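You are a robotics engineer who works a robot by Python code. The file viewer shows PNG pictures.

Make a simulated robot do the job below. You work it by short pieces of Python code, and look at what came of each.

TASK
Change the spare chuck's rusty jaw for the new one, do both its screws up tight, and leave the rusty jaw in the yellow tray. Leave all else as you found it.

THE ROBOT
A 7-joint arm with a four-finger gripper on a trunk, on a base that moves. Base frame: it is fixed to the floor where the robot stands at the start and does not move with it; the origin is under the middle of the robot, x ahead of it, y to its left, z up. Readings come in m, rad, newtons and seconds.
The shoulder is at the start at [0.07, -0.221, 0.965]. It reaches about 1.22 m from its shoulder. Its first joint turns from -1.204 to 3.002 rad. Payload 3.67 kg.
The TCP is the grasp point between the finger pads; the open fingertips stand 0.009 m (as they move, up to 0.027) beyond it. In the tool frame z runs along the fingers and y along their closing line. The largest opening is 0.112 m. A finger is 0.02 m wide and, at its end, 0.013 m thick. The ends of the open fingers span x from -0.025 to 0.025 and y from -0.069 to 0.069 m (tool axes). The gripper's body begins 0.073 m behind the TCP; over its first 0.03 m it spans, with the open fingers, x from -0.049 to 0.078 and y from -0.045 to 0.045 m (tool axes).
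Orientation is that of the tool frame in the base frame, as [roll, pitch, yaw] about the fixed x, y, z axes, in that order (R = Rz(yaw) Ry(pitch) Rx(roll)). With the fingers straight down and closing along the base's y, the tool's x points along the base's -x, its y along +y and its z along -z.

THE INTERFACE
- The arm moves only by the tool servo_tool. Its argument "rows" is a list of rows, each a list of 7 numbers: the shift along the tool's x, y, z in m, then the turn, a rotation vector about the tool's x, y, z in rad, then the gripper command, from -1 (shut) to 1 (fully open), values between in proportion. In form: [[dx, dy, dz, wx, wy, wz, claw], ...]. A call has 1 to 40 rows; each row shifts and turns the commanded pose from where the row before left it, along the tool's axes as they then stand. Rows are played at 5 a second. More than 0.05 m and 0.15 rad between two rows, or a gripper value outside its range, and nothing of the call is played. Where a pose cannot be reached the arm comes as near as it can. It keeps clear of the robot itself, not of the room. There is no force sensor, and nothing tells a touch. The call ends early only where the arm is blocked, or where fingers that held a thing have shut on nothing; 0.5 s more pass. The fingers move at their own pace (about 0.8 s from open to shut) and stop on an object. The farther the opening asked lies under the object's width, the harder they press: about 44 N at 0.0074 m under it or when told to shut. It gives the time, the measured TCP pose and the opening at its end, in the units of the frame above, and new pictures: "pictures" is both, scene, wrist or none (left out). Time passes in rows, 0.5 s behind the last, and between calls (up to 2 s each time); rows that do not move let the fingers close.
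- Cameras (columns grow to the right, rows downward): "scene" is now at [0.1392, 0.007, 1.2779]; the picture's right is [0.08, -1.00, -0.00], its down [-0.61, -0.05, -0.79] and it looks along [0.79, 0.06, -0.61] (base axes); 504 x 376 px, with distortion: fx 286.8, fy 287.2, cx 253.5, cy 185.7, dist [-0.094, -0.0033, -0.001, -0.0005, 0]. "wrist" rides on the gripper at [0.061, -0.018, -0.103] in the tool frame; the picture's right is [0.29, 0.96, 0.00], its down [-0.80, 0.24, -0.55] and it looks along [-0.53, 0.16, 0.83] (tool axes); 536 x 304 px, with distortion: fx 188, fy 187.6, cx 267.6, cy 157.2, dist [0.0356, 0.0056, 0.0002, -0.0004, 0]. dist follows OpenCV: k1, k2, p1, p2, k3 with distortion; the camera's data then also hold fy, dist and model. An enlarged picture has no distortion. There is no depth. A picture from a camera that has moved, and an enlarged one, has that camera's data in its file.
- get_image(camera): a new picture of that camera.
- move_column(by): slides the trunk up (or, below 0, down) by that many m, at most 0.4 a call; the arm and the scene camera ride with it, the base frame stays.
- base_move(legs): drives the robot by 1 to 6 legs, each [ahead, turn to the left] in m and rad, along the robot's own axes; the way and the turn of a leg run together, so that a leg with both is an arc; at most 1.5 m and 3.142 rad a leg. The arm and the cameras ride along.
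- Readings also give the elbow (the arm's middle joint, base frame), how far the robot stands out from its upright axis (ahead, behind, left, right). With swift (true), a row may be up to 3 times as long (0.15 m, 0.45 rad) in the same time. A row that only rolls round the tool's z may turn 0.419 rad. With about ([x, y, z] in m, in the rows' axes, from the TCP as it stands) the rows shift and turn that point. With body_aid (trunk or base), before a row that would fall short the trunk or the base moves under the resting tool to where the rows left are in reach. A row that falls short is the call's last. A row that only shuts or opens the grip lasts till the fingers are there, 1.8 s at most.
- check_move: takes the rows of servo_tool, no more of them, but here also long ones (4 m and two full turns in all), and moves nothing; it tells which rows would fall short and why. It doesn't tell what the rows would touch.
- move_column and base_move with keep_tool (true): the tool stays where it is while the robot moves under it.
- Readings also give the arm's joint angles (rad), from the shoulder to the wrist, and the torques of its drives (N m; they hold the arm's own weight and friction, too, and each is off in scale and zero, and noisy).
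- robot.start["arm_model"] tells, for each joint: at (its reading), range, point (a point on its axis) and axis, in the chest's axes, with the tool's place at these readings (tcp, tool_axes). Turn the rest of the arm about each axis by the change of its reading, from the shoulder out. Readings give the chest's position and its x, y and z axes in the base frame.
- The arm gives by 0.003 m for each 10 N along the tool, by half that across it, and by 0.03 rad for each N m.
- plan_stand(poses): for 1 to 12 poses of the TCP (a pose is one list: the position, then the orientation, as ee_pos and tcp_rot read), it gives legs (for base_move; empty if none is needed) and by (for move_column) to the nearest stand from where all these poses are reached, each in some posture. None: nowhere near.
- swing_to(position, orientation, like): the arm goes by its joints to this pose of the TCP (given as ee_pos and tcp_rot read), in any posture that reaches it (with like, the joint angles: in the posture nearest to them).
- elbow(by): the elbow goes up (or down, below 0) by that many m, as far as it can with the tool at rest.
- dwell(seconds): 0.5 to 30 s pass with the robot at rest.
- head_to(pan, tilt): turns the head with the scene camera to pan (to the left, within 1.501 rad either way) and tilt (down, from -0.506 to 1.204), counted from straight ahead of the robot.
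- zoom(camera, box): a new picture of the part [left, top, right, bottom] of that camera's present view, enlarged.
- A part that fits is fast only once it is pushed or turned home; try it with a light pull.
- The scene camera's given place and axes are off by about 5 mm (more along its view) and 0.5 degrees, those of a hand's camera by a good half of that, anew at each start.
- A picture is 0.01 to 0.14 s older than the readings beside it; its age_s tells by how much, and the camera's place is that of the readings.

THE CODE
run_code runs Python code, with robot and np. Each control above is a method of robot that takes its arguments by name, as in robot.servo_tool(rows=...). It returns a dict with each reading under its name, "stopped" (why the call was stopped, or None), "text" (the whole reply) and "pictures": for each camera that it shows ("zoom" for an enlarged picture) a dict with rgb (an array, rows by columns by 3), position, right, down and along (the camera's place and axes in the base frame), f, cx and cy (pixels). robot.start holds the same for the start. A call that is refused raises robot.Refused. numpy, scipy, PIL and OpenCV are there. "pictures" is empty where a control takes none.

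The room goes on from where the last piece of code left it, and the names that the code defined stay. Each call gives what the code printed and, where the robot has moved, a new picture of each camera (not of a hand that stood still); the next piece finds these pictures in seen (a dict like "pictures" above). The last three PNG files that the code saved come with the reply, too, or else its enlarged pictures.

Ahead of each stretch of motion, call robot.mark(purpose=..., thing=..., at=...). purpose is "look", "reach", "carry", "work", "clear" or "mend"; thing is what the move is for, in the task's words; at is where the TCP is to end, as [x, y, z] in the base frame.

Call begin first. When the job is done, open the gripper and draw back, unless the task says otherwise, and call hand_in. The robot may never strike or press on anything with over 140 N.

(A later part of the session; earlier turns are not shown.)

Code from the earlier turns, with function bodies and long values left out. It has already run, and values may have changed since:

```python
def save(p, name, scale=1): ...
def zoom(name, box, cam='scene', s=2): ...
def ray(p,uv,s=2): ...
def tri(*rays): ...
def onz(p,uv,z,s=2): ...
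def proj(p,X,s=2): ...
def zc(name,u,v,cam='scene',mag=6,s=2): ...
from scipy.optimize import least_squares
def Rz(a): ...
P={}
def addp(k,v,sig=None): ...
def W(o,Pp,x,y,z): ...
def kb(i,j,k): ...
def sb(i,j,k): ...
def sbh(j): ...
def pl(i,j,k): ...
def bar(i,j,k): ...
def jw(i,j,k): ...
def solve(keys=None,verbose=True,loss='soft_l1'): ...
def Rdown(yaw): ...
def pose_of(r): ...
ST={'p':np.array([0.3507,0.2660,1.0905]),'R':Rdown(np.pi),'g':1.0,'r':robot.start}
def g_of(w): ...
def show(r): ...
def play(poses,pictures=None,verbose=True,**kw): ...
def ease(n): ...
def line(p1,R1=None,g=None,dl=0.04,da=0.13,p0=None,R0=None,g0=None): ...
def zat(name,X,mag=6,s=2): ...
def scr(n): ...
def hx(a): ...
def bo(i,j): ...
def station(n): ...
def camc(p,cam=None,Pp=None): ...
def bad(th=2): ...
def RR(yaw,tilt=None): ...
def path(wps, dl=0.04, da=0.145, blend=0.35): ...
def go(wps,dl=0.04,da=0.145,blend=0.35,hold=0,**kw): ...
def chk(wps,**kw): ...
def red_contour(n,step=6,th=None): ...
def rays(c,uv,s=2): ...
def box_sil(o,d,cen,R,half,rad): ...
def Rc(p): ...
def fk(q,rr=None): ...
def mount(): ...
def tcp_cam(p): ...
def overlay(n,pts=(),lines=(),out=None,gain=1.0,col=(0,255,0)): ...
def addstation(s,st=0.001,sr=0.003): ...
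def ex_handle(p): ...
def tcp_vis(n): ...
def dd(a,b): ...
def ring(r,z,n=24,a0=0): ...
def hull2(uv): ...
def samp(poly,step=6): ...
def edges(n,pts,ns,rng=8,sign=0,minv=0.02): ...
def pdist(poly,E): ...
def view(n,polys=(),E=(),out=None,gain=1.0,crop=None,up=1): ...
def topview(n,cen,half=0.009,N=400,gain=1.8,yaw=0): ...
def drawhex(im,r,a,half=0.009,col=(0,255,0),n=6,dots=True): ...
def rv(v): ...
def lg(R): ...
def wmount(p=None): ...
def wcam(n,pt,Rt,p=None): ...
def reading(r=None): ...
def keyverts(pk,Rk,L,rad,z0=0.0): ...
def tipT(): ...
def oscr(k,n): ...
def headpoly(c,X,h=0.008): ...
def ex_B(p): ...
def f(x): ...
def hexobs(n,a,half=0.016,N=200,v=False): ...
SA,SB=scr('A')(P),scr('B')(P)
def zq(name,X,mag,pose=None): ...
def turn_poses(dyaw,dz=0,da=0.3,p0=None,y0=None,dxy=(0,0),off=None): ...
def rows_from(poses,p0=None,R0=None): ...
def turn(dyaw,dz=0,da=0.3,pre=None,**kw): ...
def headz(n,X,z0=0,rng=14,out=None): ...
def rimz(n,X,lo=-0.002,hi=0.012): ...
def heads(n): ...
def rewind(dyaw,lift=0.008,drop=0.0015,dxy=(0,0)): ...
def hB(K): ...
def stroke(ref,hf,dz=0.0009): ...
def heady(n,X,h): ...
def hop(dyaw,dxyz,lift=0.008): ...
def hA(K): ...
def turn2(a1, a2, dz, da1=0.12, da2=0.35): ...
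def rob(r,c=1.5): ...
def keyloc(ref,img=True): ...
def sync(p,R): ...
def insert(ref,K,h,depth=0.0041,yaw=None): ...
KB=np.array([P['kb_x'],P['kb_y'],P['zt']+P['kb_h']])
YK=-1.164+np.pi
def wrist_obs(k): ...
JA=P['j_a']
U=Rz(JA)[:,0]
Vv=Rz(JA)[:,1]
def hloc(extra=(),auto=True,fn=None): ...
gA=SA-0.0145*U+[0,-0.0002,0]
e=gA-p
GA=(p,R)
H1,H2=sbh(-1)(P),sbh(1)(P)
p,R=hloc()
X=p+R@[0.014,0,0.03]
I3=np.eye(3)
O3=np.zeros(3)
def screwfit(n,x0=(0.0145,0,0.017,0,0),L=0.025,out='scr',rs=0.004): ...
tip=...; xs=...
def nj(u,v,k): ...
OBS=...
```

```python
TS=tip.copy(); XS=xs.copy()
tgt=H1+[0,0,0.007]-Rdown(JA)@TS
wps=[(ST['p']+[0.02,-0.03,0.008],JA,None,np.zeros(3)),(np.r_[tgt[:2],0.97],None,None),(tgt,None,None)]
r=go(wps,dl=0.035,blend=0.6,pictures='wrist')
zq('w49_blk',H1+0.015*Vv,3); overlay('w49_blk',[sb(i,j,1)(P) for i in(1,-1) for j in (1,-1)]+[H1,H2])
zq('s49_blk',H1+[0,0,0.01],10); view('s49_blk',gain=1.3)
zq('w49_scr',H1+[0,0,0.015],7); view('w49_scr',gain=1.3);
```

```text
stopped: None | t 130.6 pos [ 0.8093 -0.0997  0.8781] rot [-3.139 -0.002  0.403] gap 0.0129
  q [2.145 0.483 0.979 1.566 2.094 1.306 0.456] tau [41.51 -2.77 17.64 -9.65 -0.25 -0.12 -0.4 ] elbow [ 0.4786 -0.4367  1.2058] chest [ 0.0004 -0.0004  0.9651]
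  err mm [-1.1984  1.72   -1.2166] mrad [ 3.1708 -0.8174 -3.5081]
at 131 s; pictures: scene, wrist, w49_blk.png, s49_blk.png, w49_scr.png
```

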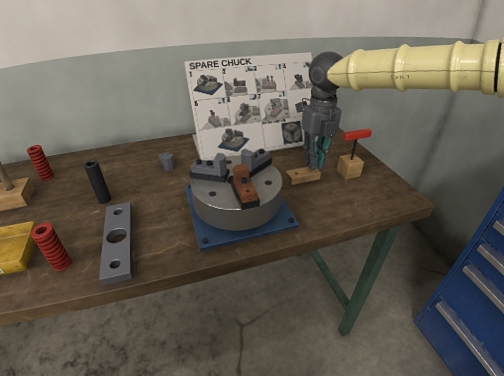

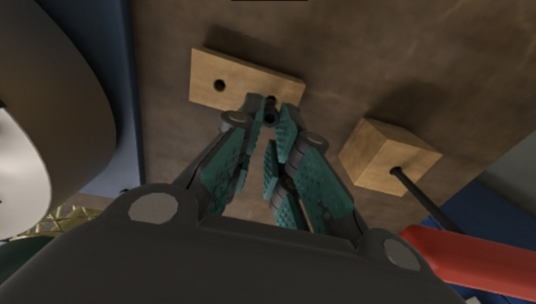

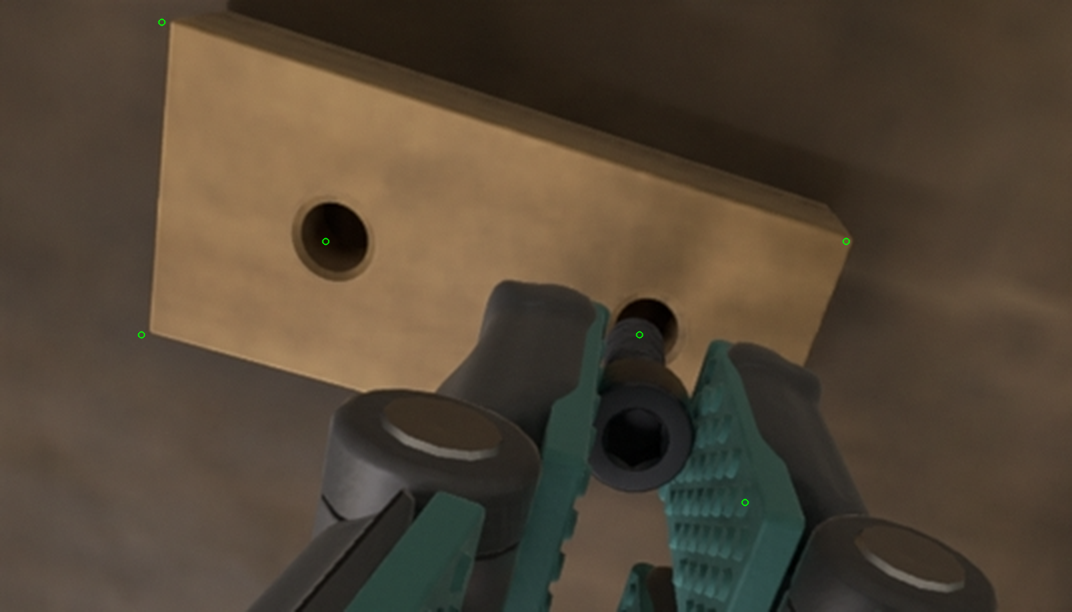

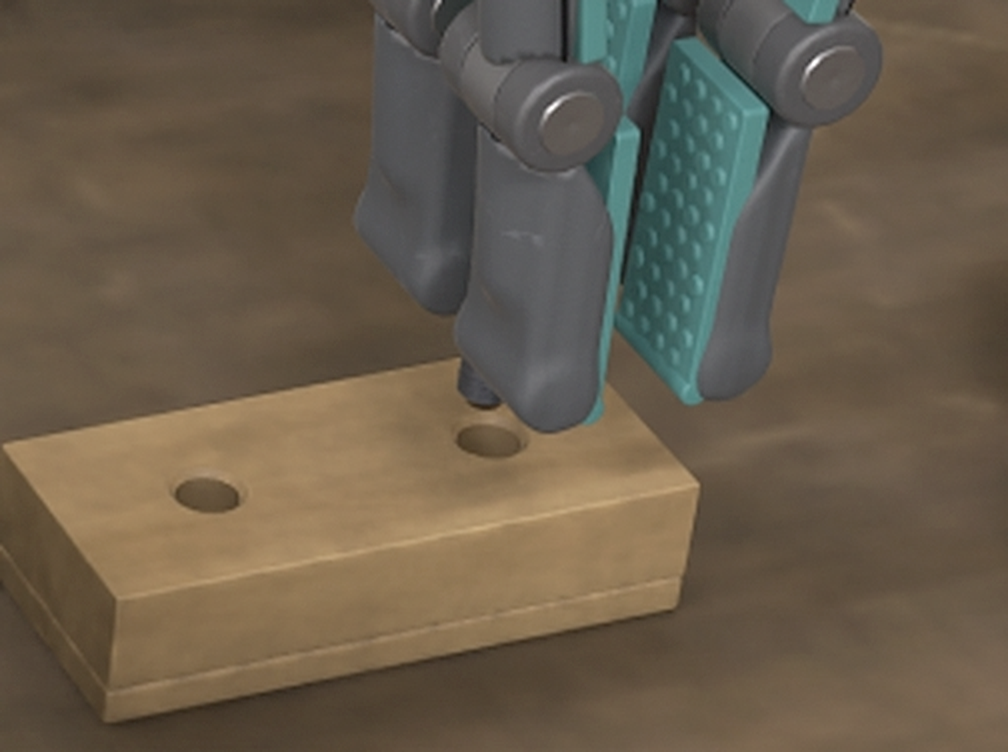

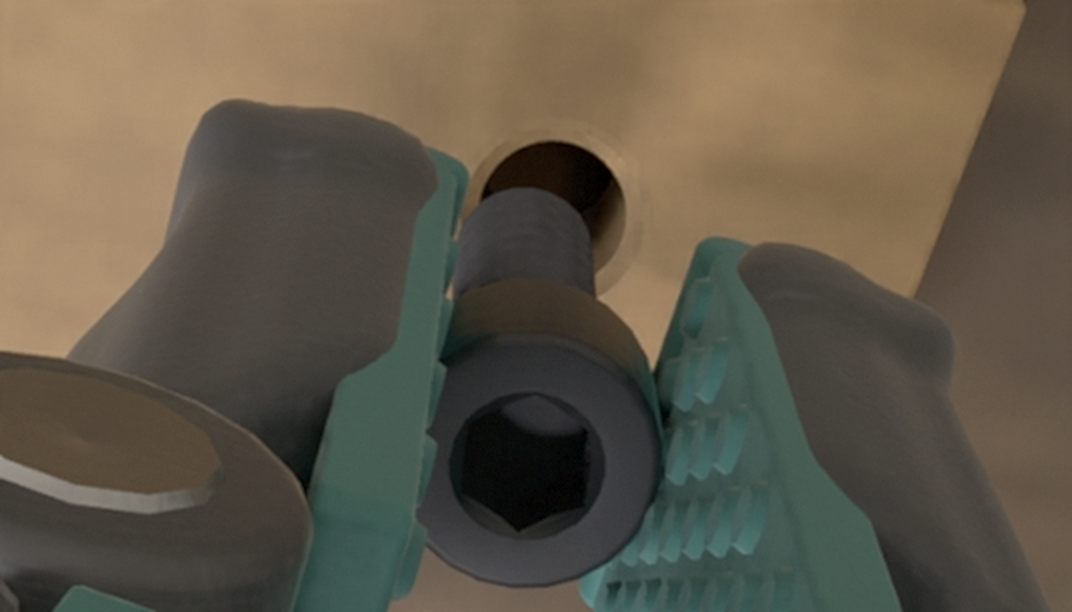

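```python
p,R=hloc([('w49_blk',(171,21),sb(1,1,1)(P)),('w49_blk',(150,333),sb(-1,1,1)(P)),('w49_blk',(853,239),sb(1,-1,1)(P)),('w49_blk',(333.5,238.5),H2,1),('w49_scr',(553,209),H1,3)],auto=False)
print('tip-hole',(p+R@TS-H1)*1000)
def screwpoly(c,p,R,x,L=0.033): Rs=R@rv([x[3],x[4],0]); return hull2(proj(c,np.r_[ring(0.004,0.008,48),ring(0.004,L-0.0012,48),ring(0.0028,L,48)]@Rs.T+p+R@x[:3]))
c=camc('s49_blk'); view('s49_blk',[screwpoly(c,p,R,XS),proj(c,ring(0.0052,0,36)+H1),proj(c,ring(0.0052,0,36)+H2)],crop=(150,300,650,560),up=2,gain=1.3)
c=wcam('w49_scr',p,R); view('w49_scr',[screwpoly(c,p,R,XS),proj(c,ring(0.0052,0,36)+H1)],gain=1.3);
```

```text
#49 n 5 tcp [ 0.809  -0.1005  0.8782] vs reading [-0.5 -0.   0.4 -0.2  0.  -0.9] vs cmd [-1.5  1.  -1.1  3.  -1.2 -4.2] maxres 2.6
tip-hole [-1.3856  1.0517  5.9004]
at 131 s; pictures: s49_blk.png, w49_scr.png
```

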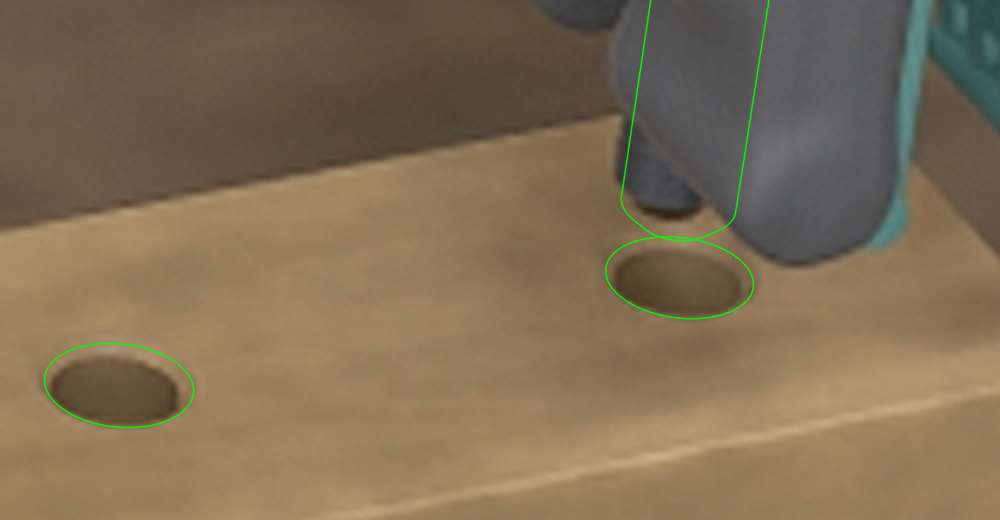

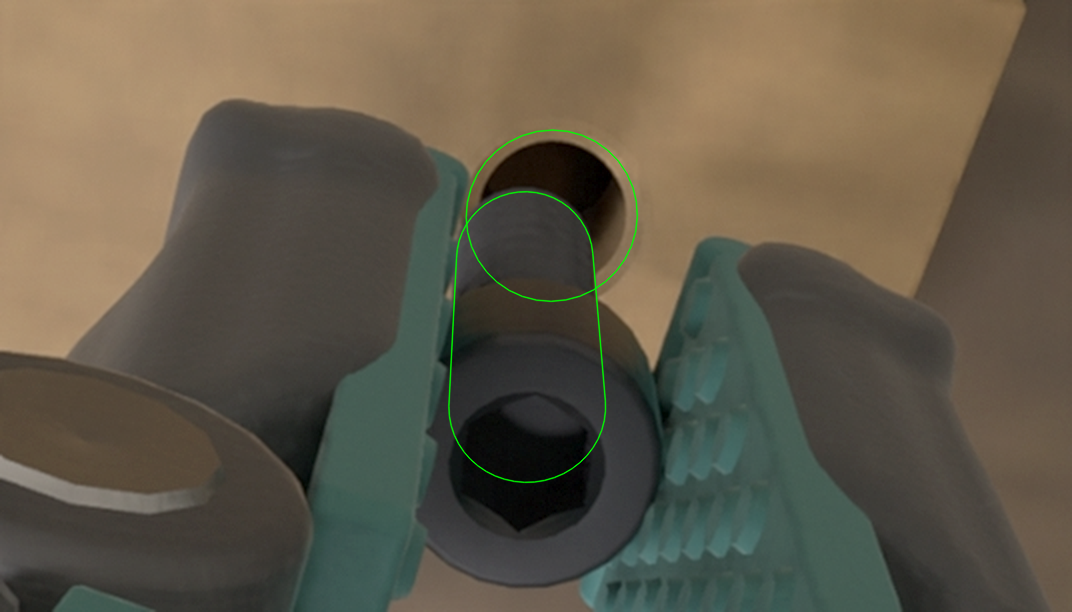

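```python
LS=0.032; TS=np.array([0.0143,0.0002,0.0492])
sync(p,R); tgt=H1-R@TS
r=go([(tgt+[0,0,0.003],None,None),(tgt+[0,0,-0.0152],None,None)],dl=0.005,blend=0.3,pictures='wrist')
print(dd(reading(),(ST['p'],ST['R'])))
zq('w50_scr',H1+[0,0,0.015],5); view('w50_scr',gain=1.4);
```

```text
stopped: None | t 132.2 pos [ 0.8119 -0.101   0.856 ] rot [-3.139 -0.001  0.403] gap 0.0129
  q [2.124 0.482 0.969 1.571 2.079 1.281 0.463] tau [42.18 -2.36 17.91 -9.24 -0.36 -0.31 -0.36] elbow [ 0.4872 -0.438   1.1988] chest [ 0.0004 -0.0003  0.9651]
  err mm [ 1.9981  0.8735 -0.0548] mrad [-0.2292  1.2924  0.656 ]
[1.5 1.  0.3 0.1 0.6 1.1]
at 132 s; pictures: scene, wrist, w50_scr.png
```

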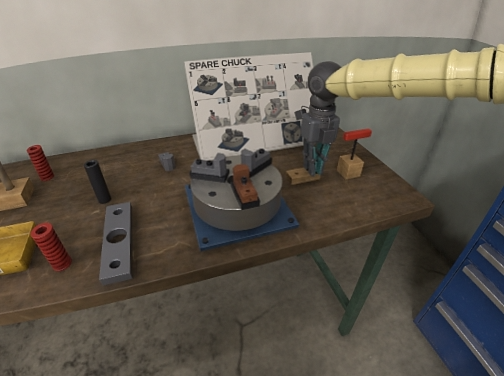

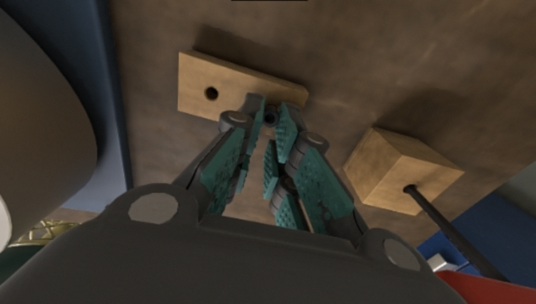

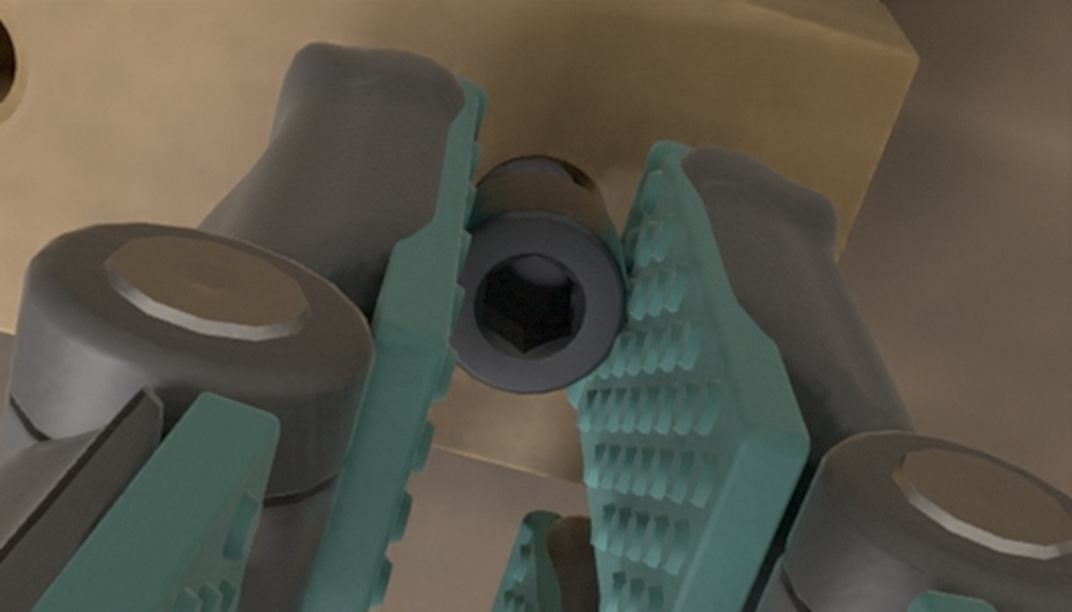

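```python
robot.mark(purpose='clear',thing='outer screw',at=list(map(float,ST['p']+[0,0,0.03])))
r=go([(ST['p'],None,g_of(0.026))],pictures='wrist',verbose=False); sync(*reading())
gB=SB-0.0145*U; gB[2]=0.946
robot.mark(purpose='reach',thing='inner screw of the rusty jaw',at=list(map(float,gB)))
wps=[(np.r_[ST['p'][:2],0.99],JA,None,np.zeros(3)),(gB+[0,0,0.06],None,None),(gB+[0,0,0.025],None,None)]
r=go(wps,blend=0.6,pictures='wrist')
p,R=hloc(); sync(p,R); print(R.T@(SB+[0,0,0.005]-p)*1000)
zq('w51_scr',SB+[0,0,0.005],3); c=wcam('w51_scr',p,R); view('w51_scr',[proj(c,ring(0.0065,0.005,36)+SB),proj(c,ring(0.0055,-P['s_h'],36)+SA)],gain=1.3)
zq('s51_blk',H1+[0,0,0.01],10); view('s51_blk',gain=1.3); print(rimz('s51_blk',H1,0.01,0.022))
```

```text
stopped: None | t 136.0 pos [0.6087 0.0615 0.9716] rot [-3.14  -0.004  0.403] gap 0.0256
  q [2.358 0.36  1.122 1.885 2.253 1.279 0.848] tau [ 33.15   2.78  15.92 -11.73  -0.27  -0.04  -0.37] elbow [ 0.43   -0.3722  1.3074] chest [ 0.0003 -0.0018  0.9657]
  err mm [ 3.0324 -0.6342  0.6   ] mrad [ 3.0391 -3.0496 -3.5075]
#50 n 2 tcp [0.6072 0.0614 0.9718] vs reading [-0.6 -0.   0.3  0.   0.2  0.4] vs cmd [ 1.6 -0.7  0.8  4.6 -1.9 -3.2] maxres 0.2
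[13.1772 -1.1471 42.6621]
0.01089999999999999
at 136 s; pictures: scene, wrist, w51_scr.png, s51_blk.png
```

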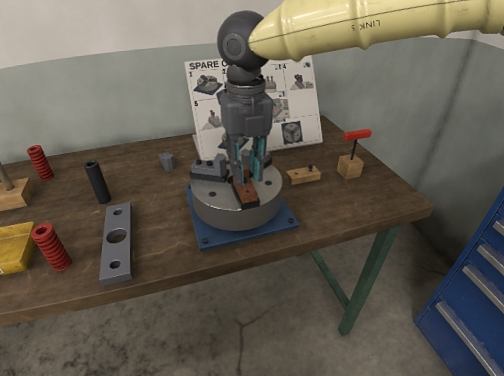

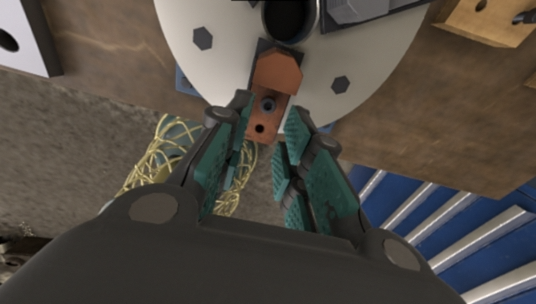

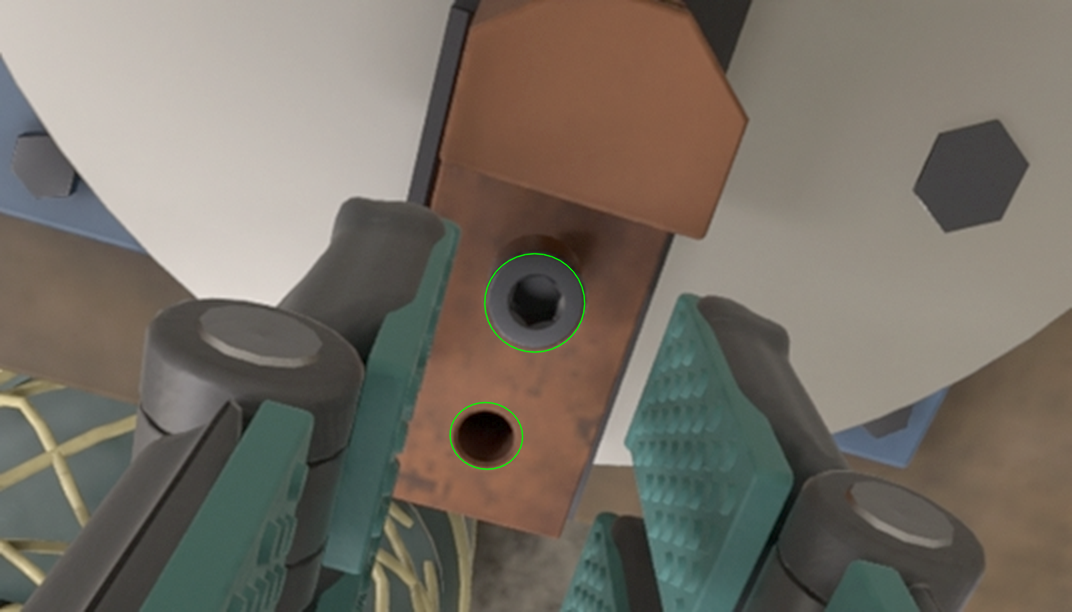

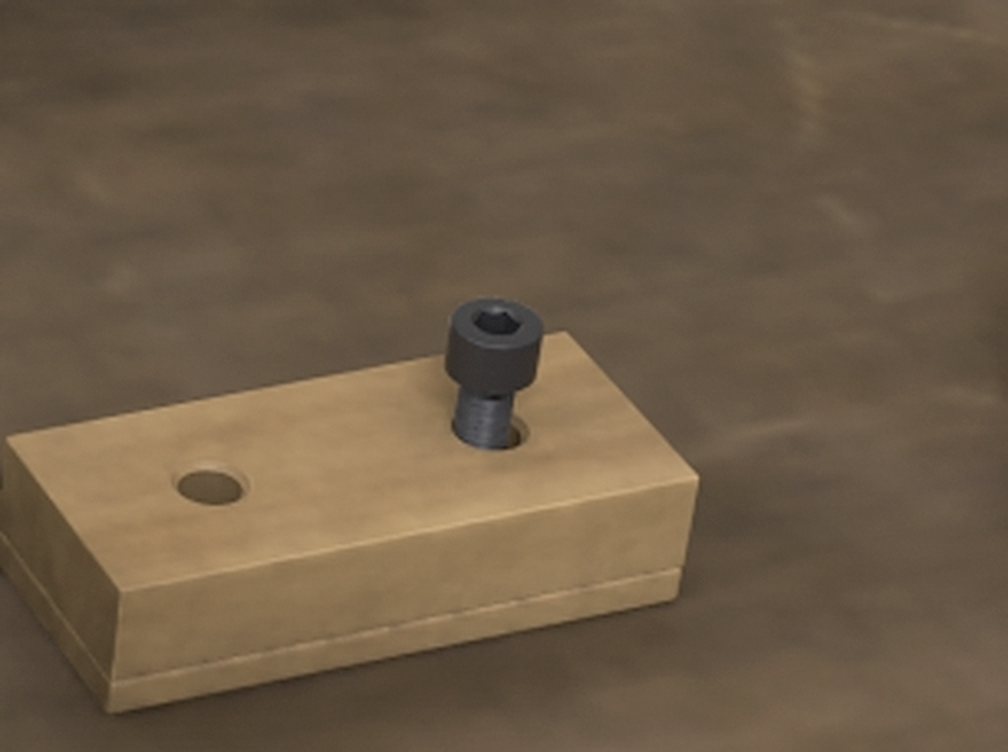

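```python
t=ST['tilt']*0.5; gB=SB+[0,0,0.005]-RR(JA,t)@[0.015,0.0002,0.0170]
r=go([(gB,JA,g_of(0.021),t)],dl=0.009,pictures='wrist',verbose=False)
p,R=hloc(); sync(p,R); e=R.T@(SB+[0,0,0.005]-p); print(e*1000)
dy=e[1]-0.0002
r=go([(p+R@[0,dy if abs(dy)>0.0004 else 0,0],None,g_of(0.016))],verbose=False)
r=go([(ST['p'],None,g_of(0.006))],hold=1,pictures='wrist')
p,R=hloc(); sync(p,R); GB=(p,R); hb=R.T@(SB+[0,0,0.005]-p)
print('hole axis in tool at grasp',hb*1000,R.T@(SB+[0,0,-0.027]-p)*1000)
if r['finger_gap']>0.011:
    robot.mark(purpose='carry',thing='inner screw to the screw block',at=list(map(float,H2-0.0145*U+[0,0,0.034])))
    r=go([(ST['p']+[0,0,0.05],None,None)],dl=0.01,pictures='wrist')
    p,R=hloc(); sync(p,R); zq('w54_scr',p+R@[0.014,0,0.03],7)
    XS,TS=screwfit('w54_scr',(hb[0],0.0002,hb[2],0,0),L=0.031)
```

```text
#51 n 2 tcp [0.6034 0.0632 0.9465] vs reading [-0.2  0.6  0.6  0.1 -0.1 -0.2] vs cmd [-1.7  1.1  0.3 -2.5 -0.1 -2.7] maxres 0.2
[16.1199  1.7756 17.322 ]
stopped: None | t 138.6 pos [0.6042 0.0617 0.9463] rot [-3.14   0.     0.405] gap 0.0131
  q [2.34  0.354 1.103 1.911 2.227 1.246 0.866] tau [ 33.63   4.14  15.24 -11.65  -0.46   0.02  -0.34] elbow [ 0.4412 -0.3721  1.3022] chest [ 0.0001 -0.0016  0.9657]
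  err mm [ 0.1328 -0.0196 -0.2468] mrad [1.619  1.6165 1.1392]
#52 n 2 tcp [0.6044 0.0612 0.9472] vs reading [ 0.1 -0.4  0.5 -0.1 -0.1 -0.2] vs cmd [ 0.4 -0.5  0.6  0.4  1.7  0.5] maxres 0.2
hole axis in tool at grasp [16.0051 -0.41   17.9277] [16.0233 -0.3944 49.9277]
stopped: None | t 140.3 pos [0.6058 0.0607 0.9973] rot [-3.14   0.     0.405] gap 0.0131
  q [2.379 0.361 1.138 1.864 2.279 1.318 0.836] tau [ 32.71   3.01  15.25 -12.1   -0.29  -0.03  -0.36] elbow [ 0.4254 -0.3756  1.3162] chest [ 0.0001 -0.0016  0.9657]
  err mm [ 1.3541 -0.4892  0.1248] mrad [ 1.2398 -0.0867  0.5977]
#53 n 2 tcp [0.6046 0.0615 0.9965] vs reading [-0.3  0.5 -0.2  0.2  0.2 -0.1] vs cmd [ 0.2  0.3 -0.7  0.5 -0.6 -0.6] maxres 0.2
head [15.8362  0.1115 17.9603] tilt [ 8.3418 20.7842] tip [16.4804 -0.1471 48.9525] rms 1.1
at 140 s; pictures: scene, wrist, scr.png
```

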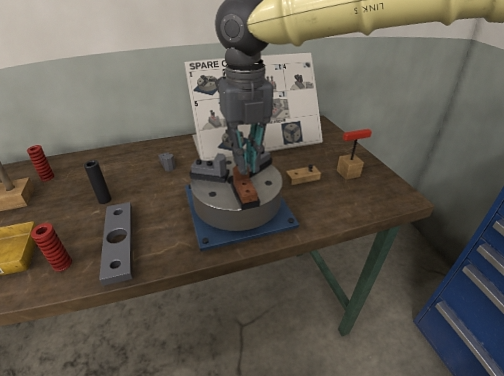

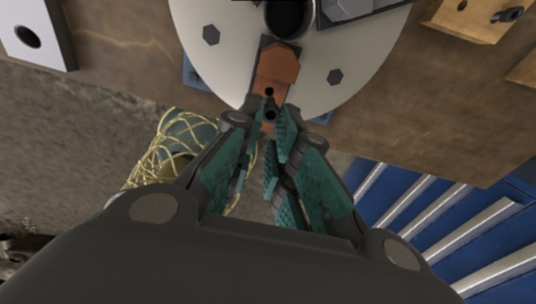

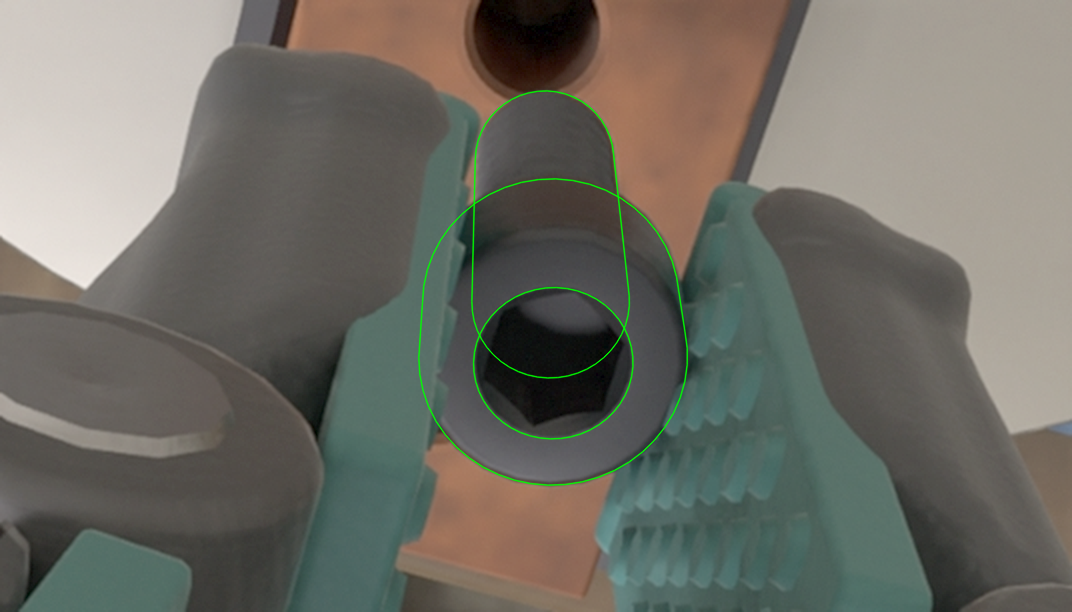

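```python
TS=np.array([0.0162,-0.0001,0.0499])
tgt=H2+[0,0,0.007]-Rdown(JA)@TS
wps=[(ST['p']+[0.02,-0.03,0.008],JA,None,np.zeros(3)),(np.r_[tgt[:2],0.98],None,None),(tgt,None,None)]
r=go(wps,dl=0.035,blend=0.6,pictures='wrist')
zq('w55_blk',H2-0.015*Vv,3); overlay('w55_blk',[sb(i,j,1)(P) for i in(1,-1) for j in (1,-1)],gain=1.3)
zq('s55_blk',H2+[0,0,0.01],10); view('s55_blk',gain=1.3)
zq('w55_scr',H2+[0,0,0.015],7); view('w55_scr',gain=1.3);
```

```text
stopped: None | t 142.9 pos [ 0.7911 -0.0611  0.8813] rot [3.14  0.001 0.412] gap 0.0131
  q [2.154 0.44  0.993 1.595 2.105 1.297 0.513] tau [41.6  -1.05 17.25 -9.48 -0.43 -0.02 -0.35] elbow [ 0.4857 -0.4147  1.2147] chest [ 0.0003 -0.0016  0.9657]
  err mm [-0.0073  1.5326  2.3128] mrad [-1.8591  0.2837  5.4901]
at 143 s; pictures: scene, wrist, w55_blk.png, s55_blk.png, w55_scr.png
```

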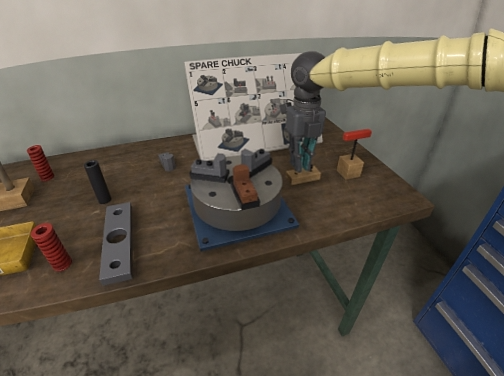

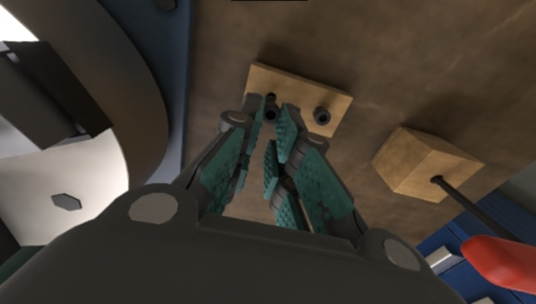

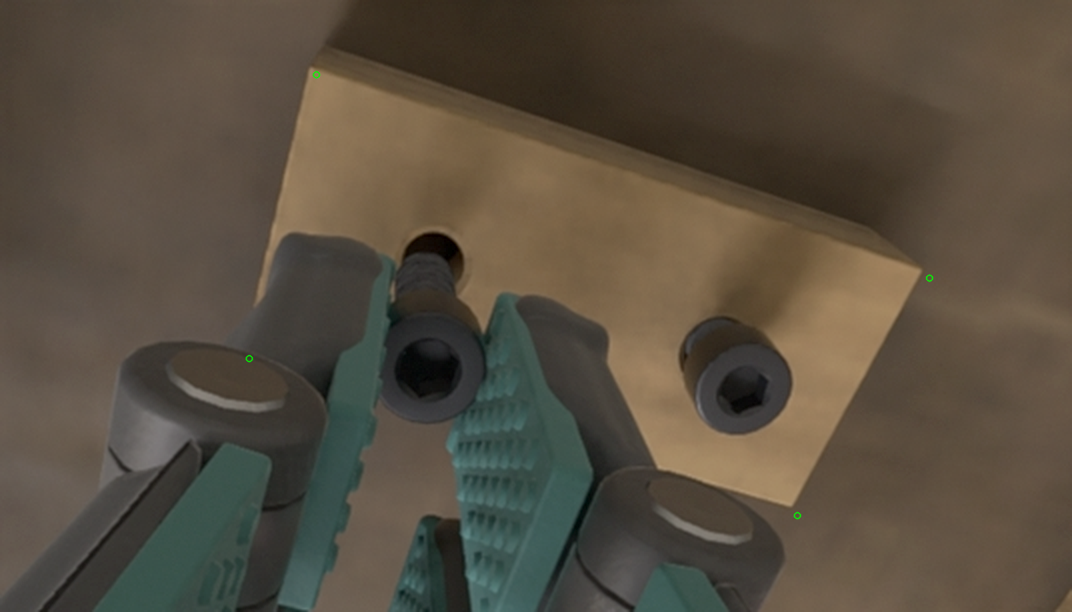

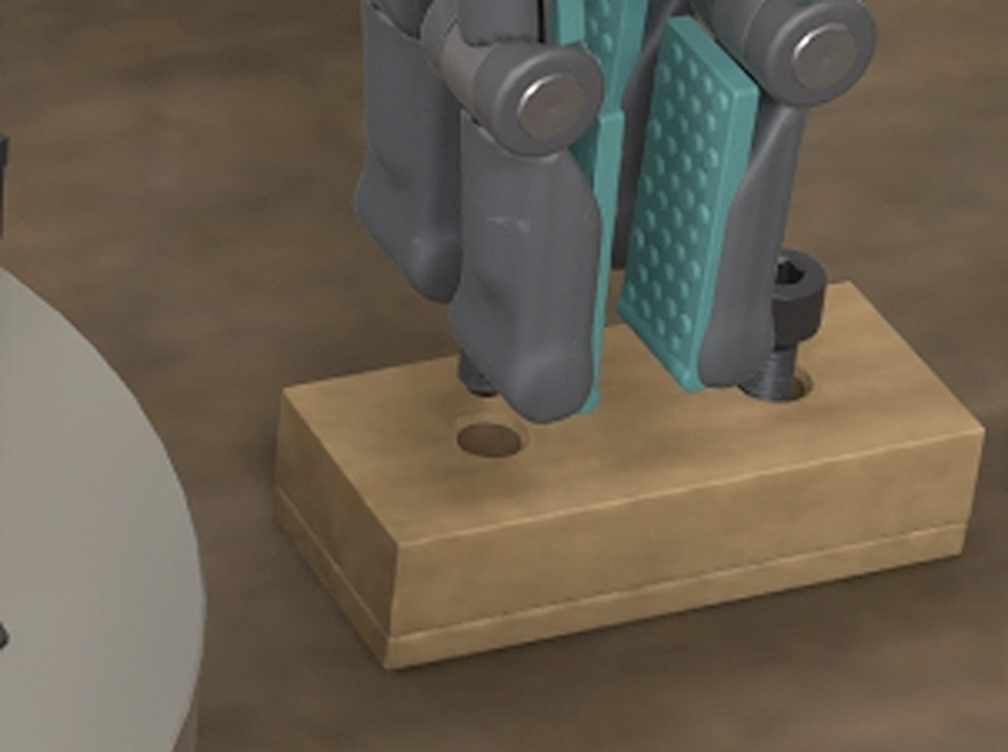

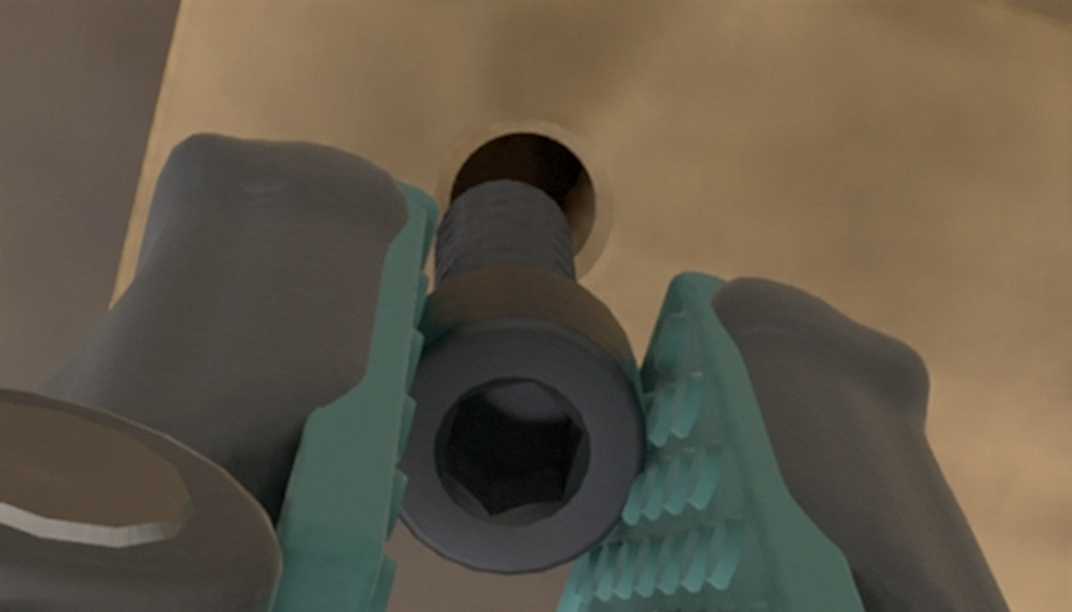

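```python
p,R=hloc([('w55_blk',(310,67),sb(1,1,1)(P)),('w55_blk',(791,506),sb(-1,-1,1)(P)),('w55_blk',(922,269),sb(1,-1,1)(P)),('w55_scr',(524,202),H2,3)],auto=False)
e=p+R@TS-H2; print('tip-hole',e*1000)
sync(p,R); tgt=H2-R@TS
if np.linalg.norm(e[:2])<0.003:
    r=go([(tgt+[0,0,0.003],None,None),(tgt+[0,0,-0.0152],None,None)],dl=0.005,blend=0.3,pictures='wrist')
    print(dd(reading(),(ST['p'],ST['R'])))
    zq('w56_scr',H2+[0,0,0.015],5); view('w56_scr',gain=1.4);
c=camc('s1_left'); print('tray',onz(c,(216,397),0.83),onz(c,(135,582),0.83),onz(c,(168,620),0.801))
c=camc('w_tray'); print(onz(c,(697,180),0.83),onz(c,(660,152),0.801),onz(c,(412,345),0.83))
c=camc('s1_left'); print('spring',onz(c,(357,580),0.801),'tube',onz(c,(573,288),0.801),'spring2',onz(c,(292,188),0.801),'rod',onz(c,(91,242),0.84))
for nm,b,t in [('spring',(357,580),(260,435)),('tube',(573,288),(509,133))]:
    B=onz(c,b,0.801);o,d=ray(c,t);print(nm,o+d*(B[0]-o[0])/d[0])
```

```text
#54 n 4 tcp [ 0.7906 -0.0613  0.8812] vs reading [-0.4 -0.6  0.7 -0.1  0.1 -0.1] vs cmd [-0.5  1.4  2.2 -2.4 -0.4  5.2] maxres 2.0
tip-hole [-0.565   1.3179  9.2042]
stopped: None | t 144.4 pos [ 0.7911 -0.0641  0.8565] rot [ 3.14  -0.001  0.412] gap 0.0131
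  q [2.131 0.442 0.979 1.609 2.084 1.265 0.522] tau [38.47 -2.82 15.41 -7.3  -0.04 -0.66 -0.4 ] elbow [ 0.4908 -0.4153  1.2061] chest [-0.0002 -0.0017  0.9658]
  err mm [-0.0233 -1.5083 -0.2973] mrad [ 1.309  -1.1921  0.2773]
[-0.6 -1.  -0.9  1.5 -0.9  0.1]
tray [0.5419 0.5549 0.83  ] [0.4335 0.507  0.83  ] [0.4348 0.5088 0.801 ]
[0.374  0.6537 0.83  ] [0.3709 0.6484 0.801 ] [0.5394 0.5598 0.83  ]
spring [0.4626 0.439  0.801 ] tube [0.6731 0.4468 0.801 ] spring2 [0.7552 0.6835 0.801 ] rod [0.6435 0.705  0.84  ]
spring [0.4626 0.4389 0.8967]
tube [0.6731 0.4471 0.9104]
at 144 s; pictures: scene, wrist, w56_scr.png
```

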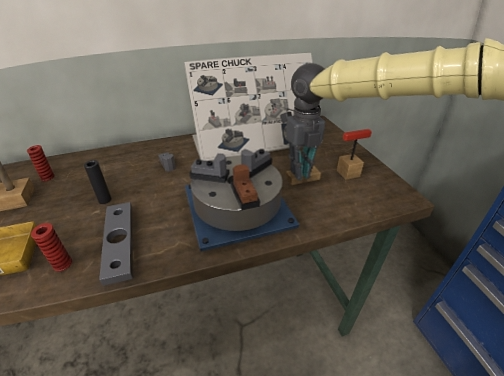

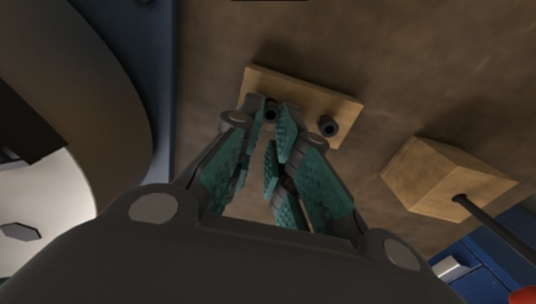

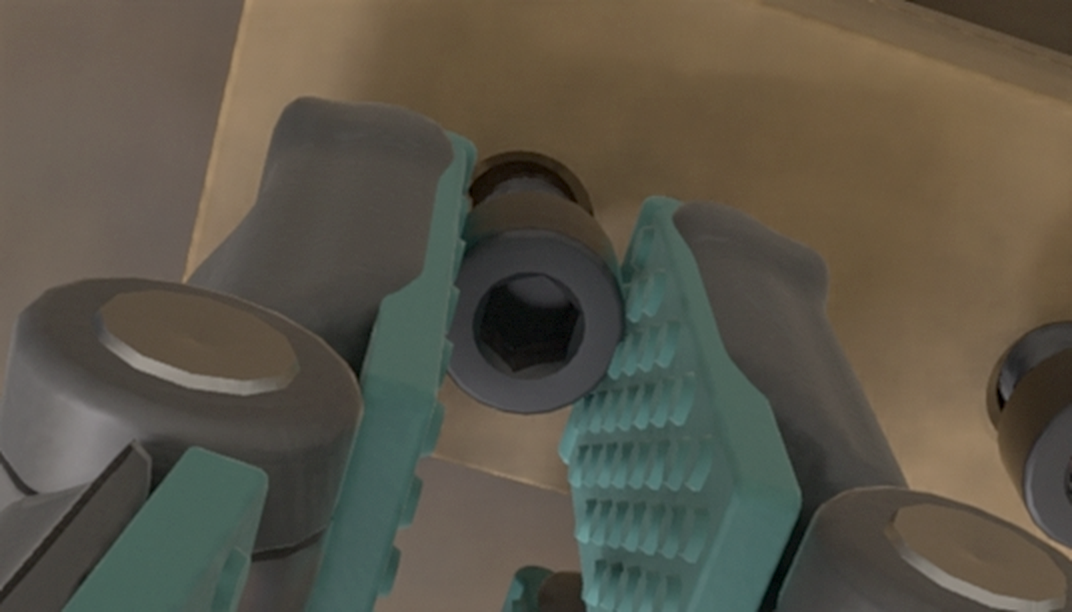

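```python
robot.mark(purpose='clear',thing='inner screw',at=list(map(float,ST['p']+[0,0,0.03])))
r=go([(ST['p'],None,g_of(0.026))],pictures='wrist',verbose=False); sync(*reading())
J0=np.array([P['j_x'],P['j_y'],0]); gJ=J0+0.042*U+[0,0,0.933]
robot.mark(purpose='reach',thing='rusty jaw',at=list(map(float,gJ)))
wps=[(np.r_[ST['p'][:2],0.90],JA,None,np.zeros(3)),(np.r_[ST['p'][:2],1.0],None,g_of(0.035)),(gJ+[0,0,0.07],None,g_of(0.052)),(gJ+[0,0,0.038],None,None)]
r=go(wps,blend=0.5,pictures='wrist')
p,R=hloc(); sync(p,R)
zq('w57_jaw',J0+0.042*U+[0,0,0.92],2.5); c=wcam('w57_jaw',p,R); view('w57_jaw',[proj(c,ring(0.0055,-P['s_h'],36)+SB),proj(c,ring(0.0055,-P['s_h'],36)+SA)],gain=1.3)
zq('s57_blk',(H1+H2)/2+[0,0,0.01],10); view('s57_blk',gain=1.3)
c1=camc('rusty');c2=camc('w1_jaw')
print('rim',tri(ray(c1,(463,620)),ray(c2,(519,35))),tri(ray(c1,(696,572)),ray(c2,(341,148))))
TR=np.array([0.457,0.604,0.84])
for y in (JA,JA+np.pi/2,JA+np.pi): chk([(gJ+[0,0,0.08],None,None),(TR+[0,0,0.14],y,None),(TR,None,None)])
```

```text
stopped: None | t 147.9 pos [0.6234 0.0712 0.973 ] rot [-3.135  0.002  0.399] gap 0.0514
  q [2.344 0.333 1.117 1.834 2.262 1.288 0.827] tau [ 33.68   4.69  15.8  -11.73  -0.22  -0.03  -0.37] elbow [ 0.4403 -0.3607  1.3029] chest [ 0.0003 -0.0016  0.9657]
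  err mm [1.9964 2.3897 2.    ] mrad [ 5.2812  4.424  -7.5172]
#55 n 2 tcp [0.6234 0.0715 0.9724] vs reading [-0.1 -0.1  0.   0.1  0.1  0.6] vs cmd [ 1.9  2.7  1.4  4.2  3.8 -6.3] maxres 0.3
rim (array([0.5723, 0.0676, 0.8992]), [1.05, 1.05]) (array([0.5868, 0.0324, 0.8997]), [0.03, 0.03])
20 would fall short: row 13, 14, 15, 16 (row 13: the arm would meet the robot's body; short by 0.02 m and 0.0 rad; no clear posture reaches the last pose from here; with body_aid the robot looks for a place from which the rows are in reach)
20 would fall short: row 13, 14, 15, 16 (row 13: the arm would meet the robot's body; short by 0.028 m and 0.087 rad; no clear posture reaches the last pose from here; with body_aid the robot looks for a place from which the rows are in reach)
28 would fall short: row 20, 21, 22, 23, 24 (row 20: the arm would meet the robot's body; short by 0.026 m and 0.14 rad; no clear posture reaches the last pose from here; with body_aid the robot looks for a place from which the rows are in reach)
at 148 s; pictures: scene, wrist, w57_jaw.png, s57_blk.png
```

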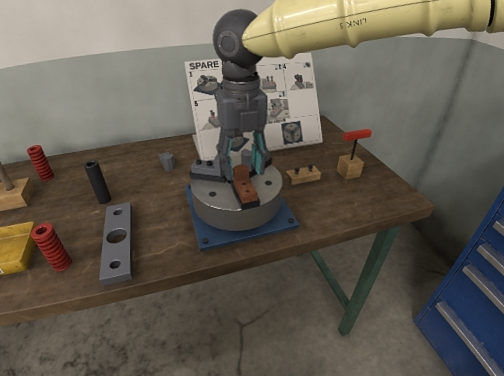

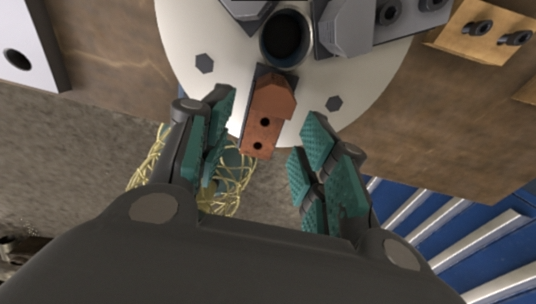

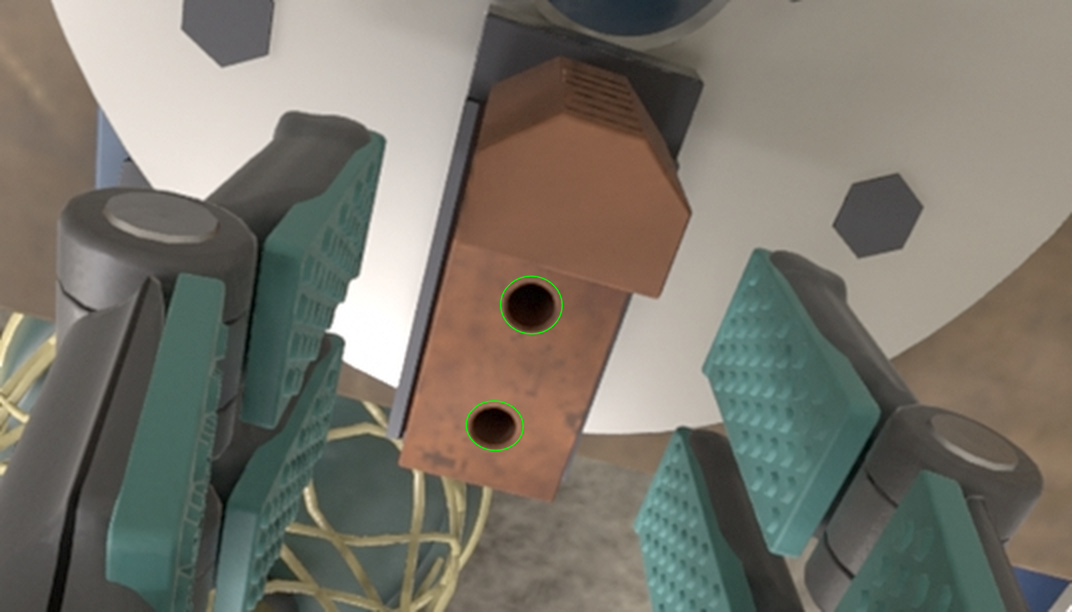

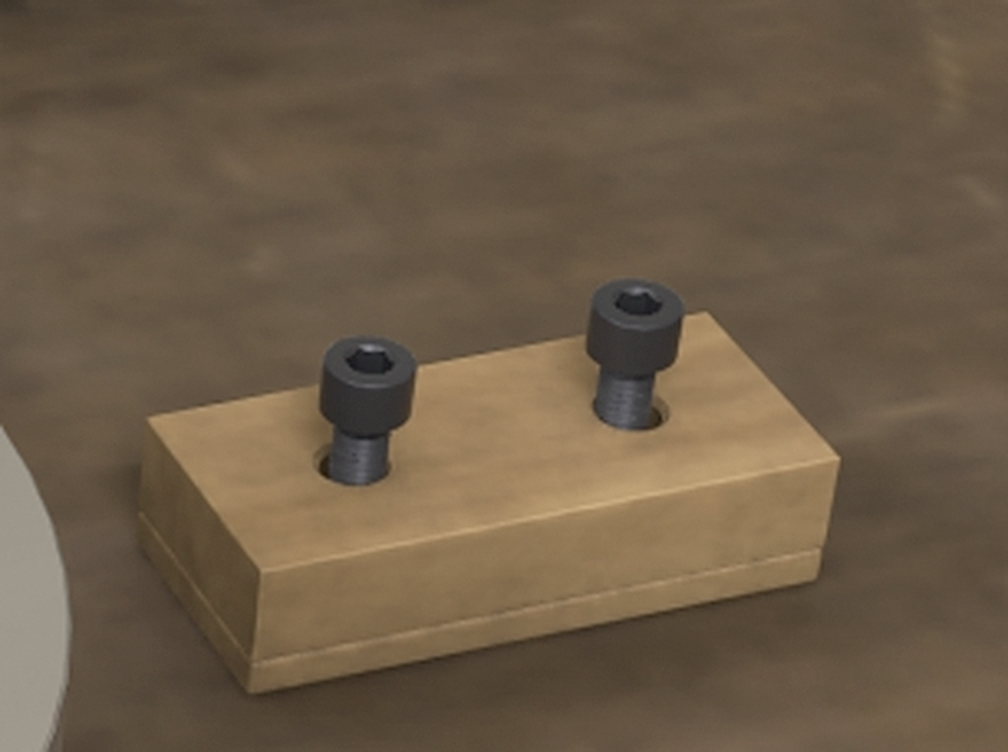

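```python
def pz(p,yaw): return [*map(float,p),float(np.pi),0.0,float((yaw+np.pi)%(2*np.pi)-np.pi)]
NJ=W('n',P,0.042,0,P['zt']+0.035)
print(NJ)
print(robot.plan_stand(poses=[pz(TR,JA+np.pi/2),pz(TR+[0,0,0.14],JA+np.pi/2),pz(NJ,P['n_a']),pz(gJ,JA),pz(KB+[0,0,0.09],YK),pz(H1+[0,0,0.033],JA),pz(SA+[0,0,0.13],JA)])['text'])
t=ST['tilt']*0.4
r=go([(gJ+[0,0,-0.001],JA-0.002,g_of(0.046),t)],dl=0.012,pictures='wrist',verbose=False)
p,R=hloc(); sync(p,R); e=R.T@(J0+0.042*U+[0,0,0.915]-p); print(e*1000)
dy=e[1]-0.0002
r=go([(p+R@[0,dy if abs(dy)>0.0004 else 0,0],None,g_of(0.036))],verbose=False)
r=go([(ST['p'],None,-1)],hold=1,pictures='wrist')
p,R=hloc(); sync(p,R); GJ=(p,R)
zq('w58_jaw',J0+0.042*U+[0,0,0.92],2); c=wcam('w58_jaw',p,R); view('w58_jaw',[proj(c,ring(0.0055,-P['s_h'],36)+SB),proj(c,ring(0.0055,-P['s_h'],36)+SA)],gain=1.3)
zq('s58_jaw',J0+0.03*U+[0,0,0.92],6); view('s58_jaw',gain=1.3);
```

```text
[0.8459 0.3283 0.836 ]
legs: [[0.0, 0.785], [0.1061, 0.0], [0.0, -0.524]]
by: 0.0
#56 n 2 tcp [0.6213 0.0672 0.9309] vs reading [-0.1  0.2  0.4  0.1  0.   0.2] vs cmd [-0.2 -1.6 -1.1 -2.2  4.5  5.1] maxres 0.1
[ 0.8634 -1.3622 15.9113]
stopped: None | t 150.8 pos [0.6213 0.0686 0.9303] rot [ 3.14  -0.003  0.411] gap 0.0317
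  q [2.316 0.33  1.086 1.88  2.213 1.227 0.85 ] tau [ 34.59   4.25  15.25 -11.03  -0.42  -0.13  -0.37] elbow [ 0.4521 -0.3586  1.2946] chest [ 0.0002 -0.0016  0.9657]
  err mm [ 0.6718 -0.058  -0.6164] mrad [ 0.251  -9.4289  1.3639]
#57 n 2 tcp [0.6205 0.0685 0.9313] vs reading [-0.1  0.3  0.3  0.  -0.  -0.1] vs cmd [-0.1 -0.2  0.4 -0.2 -9.4  0.7] maxres 0.1
at 151 s; pictures: scene, wrist, w58_jaw.png, s58_jaw.png
```

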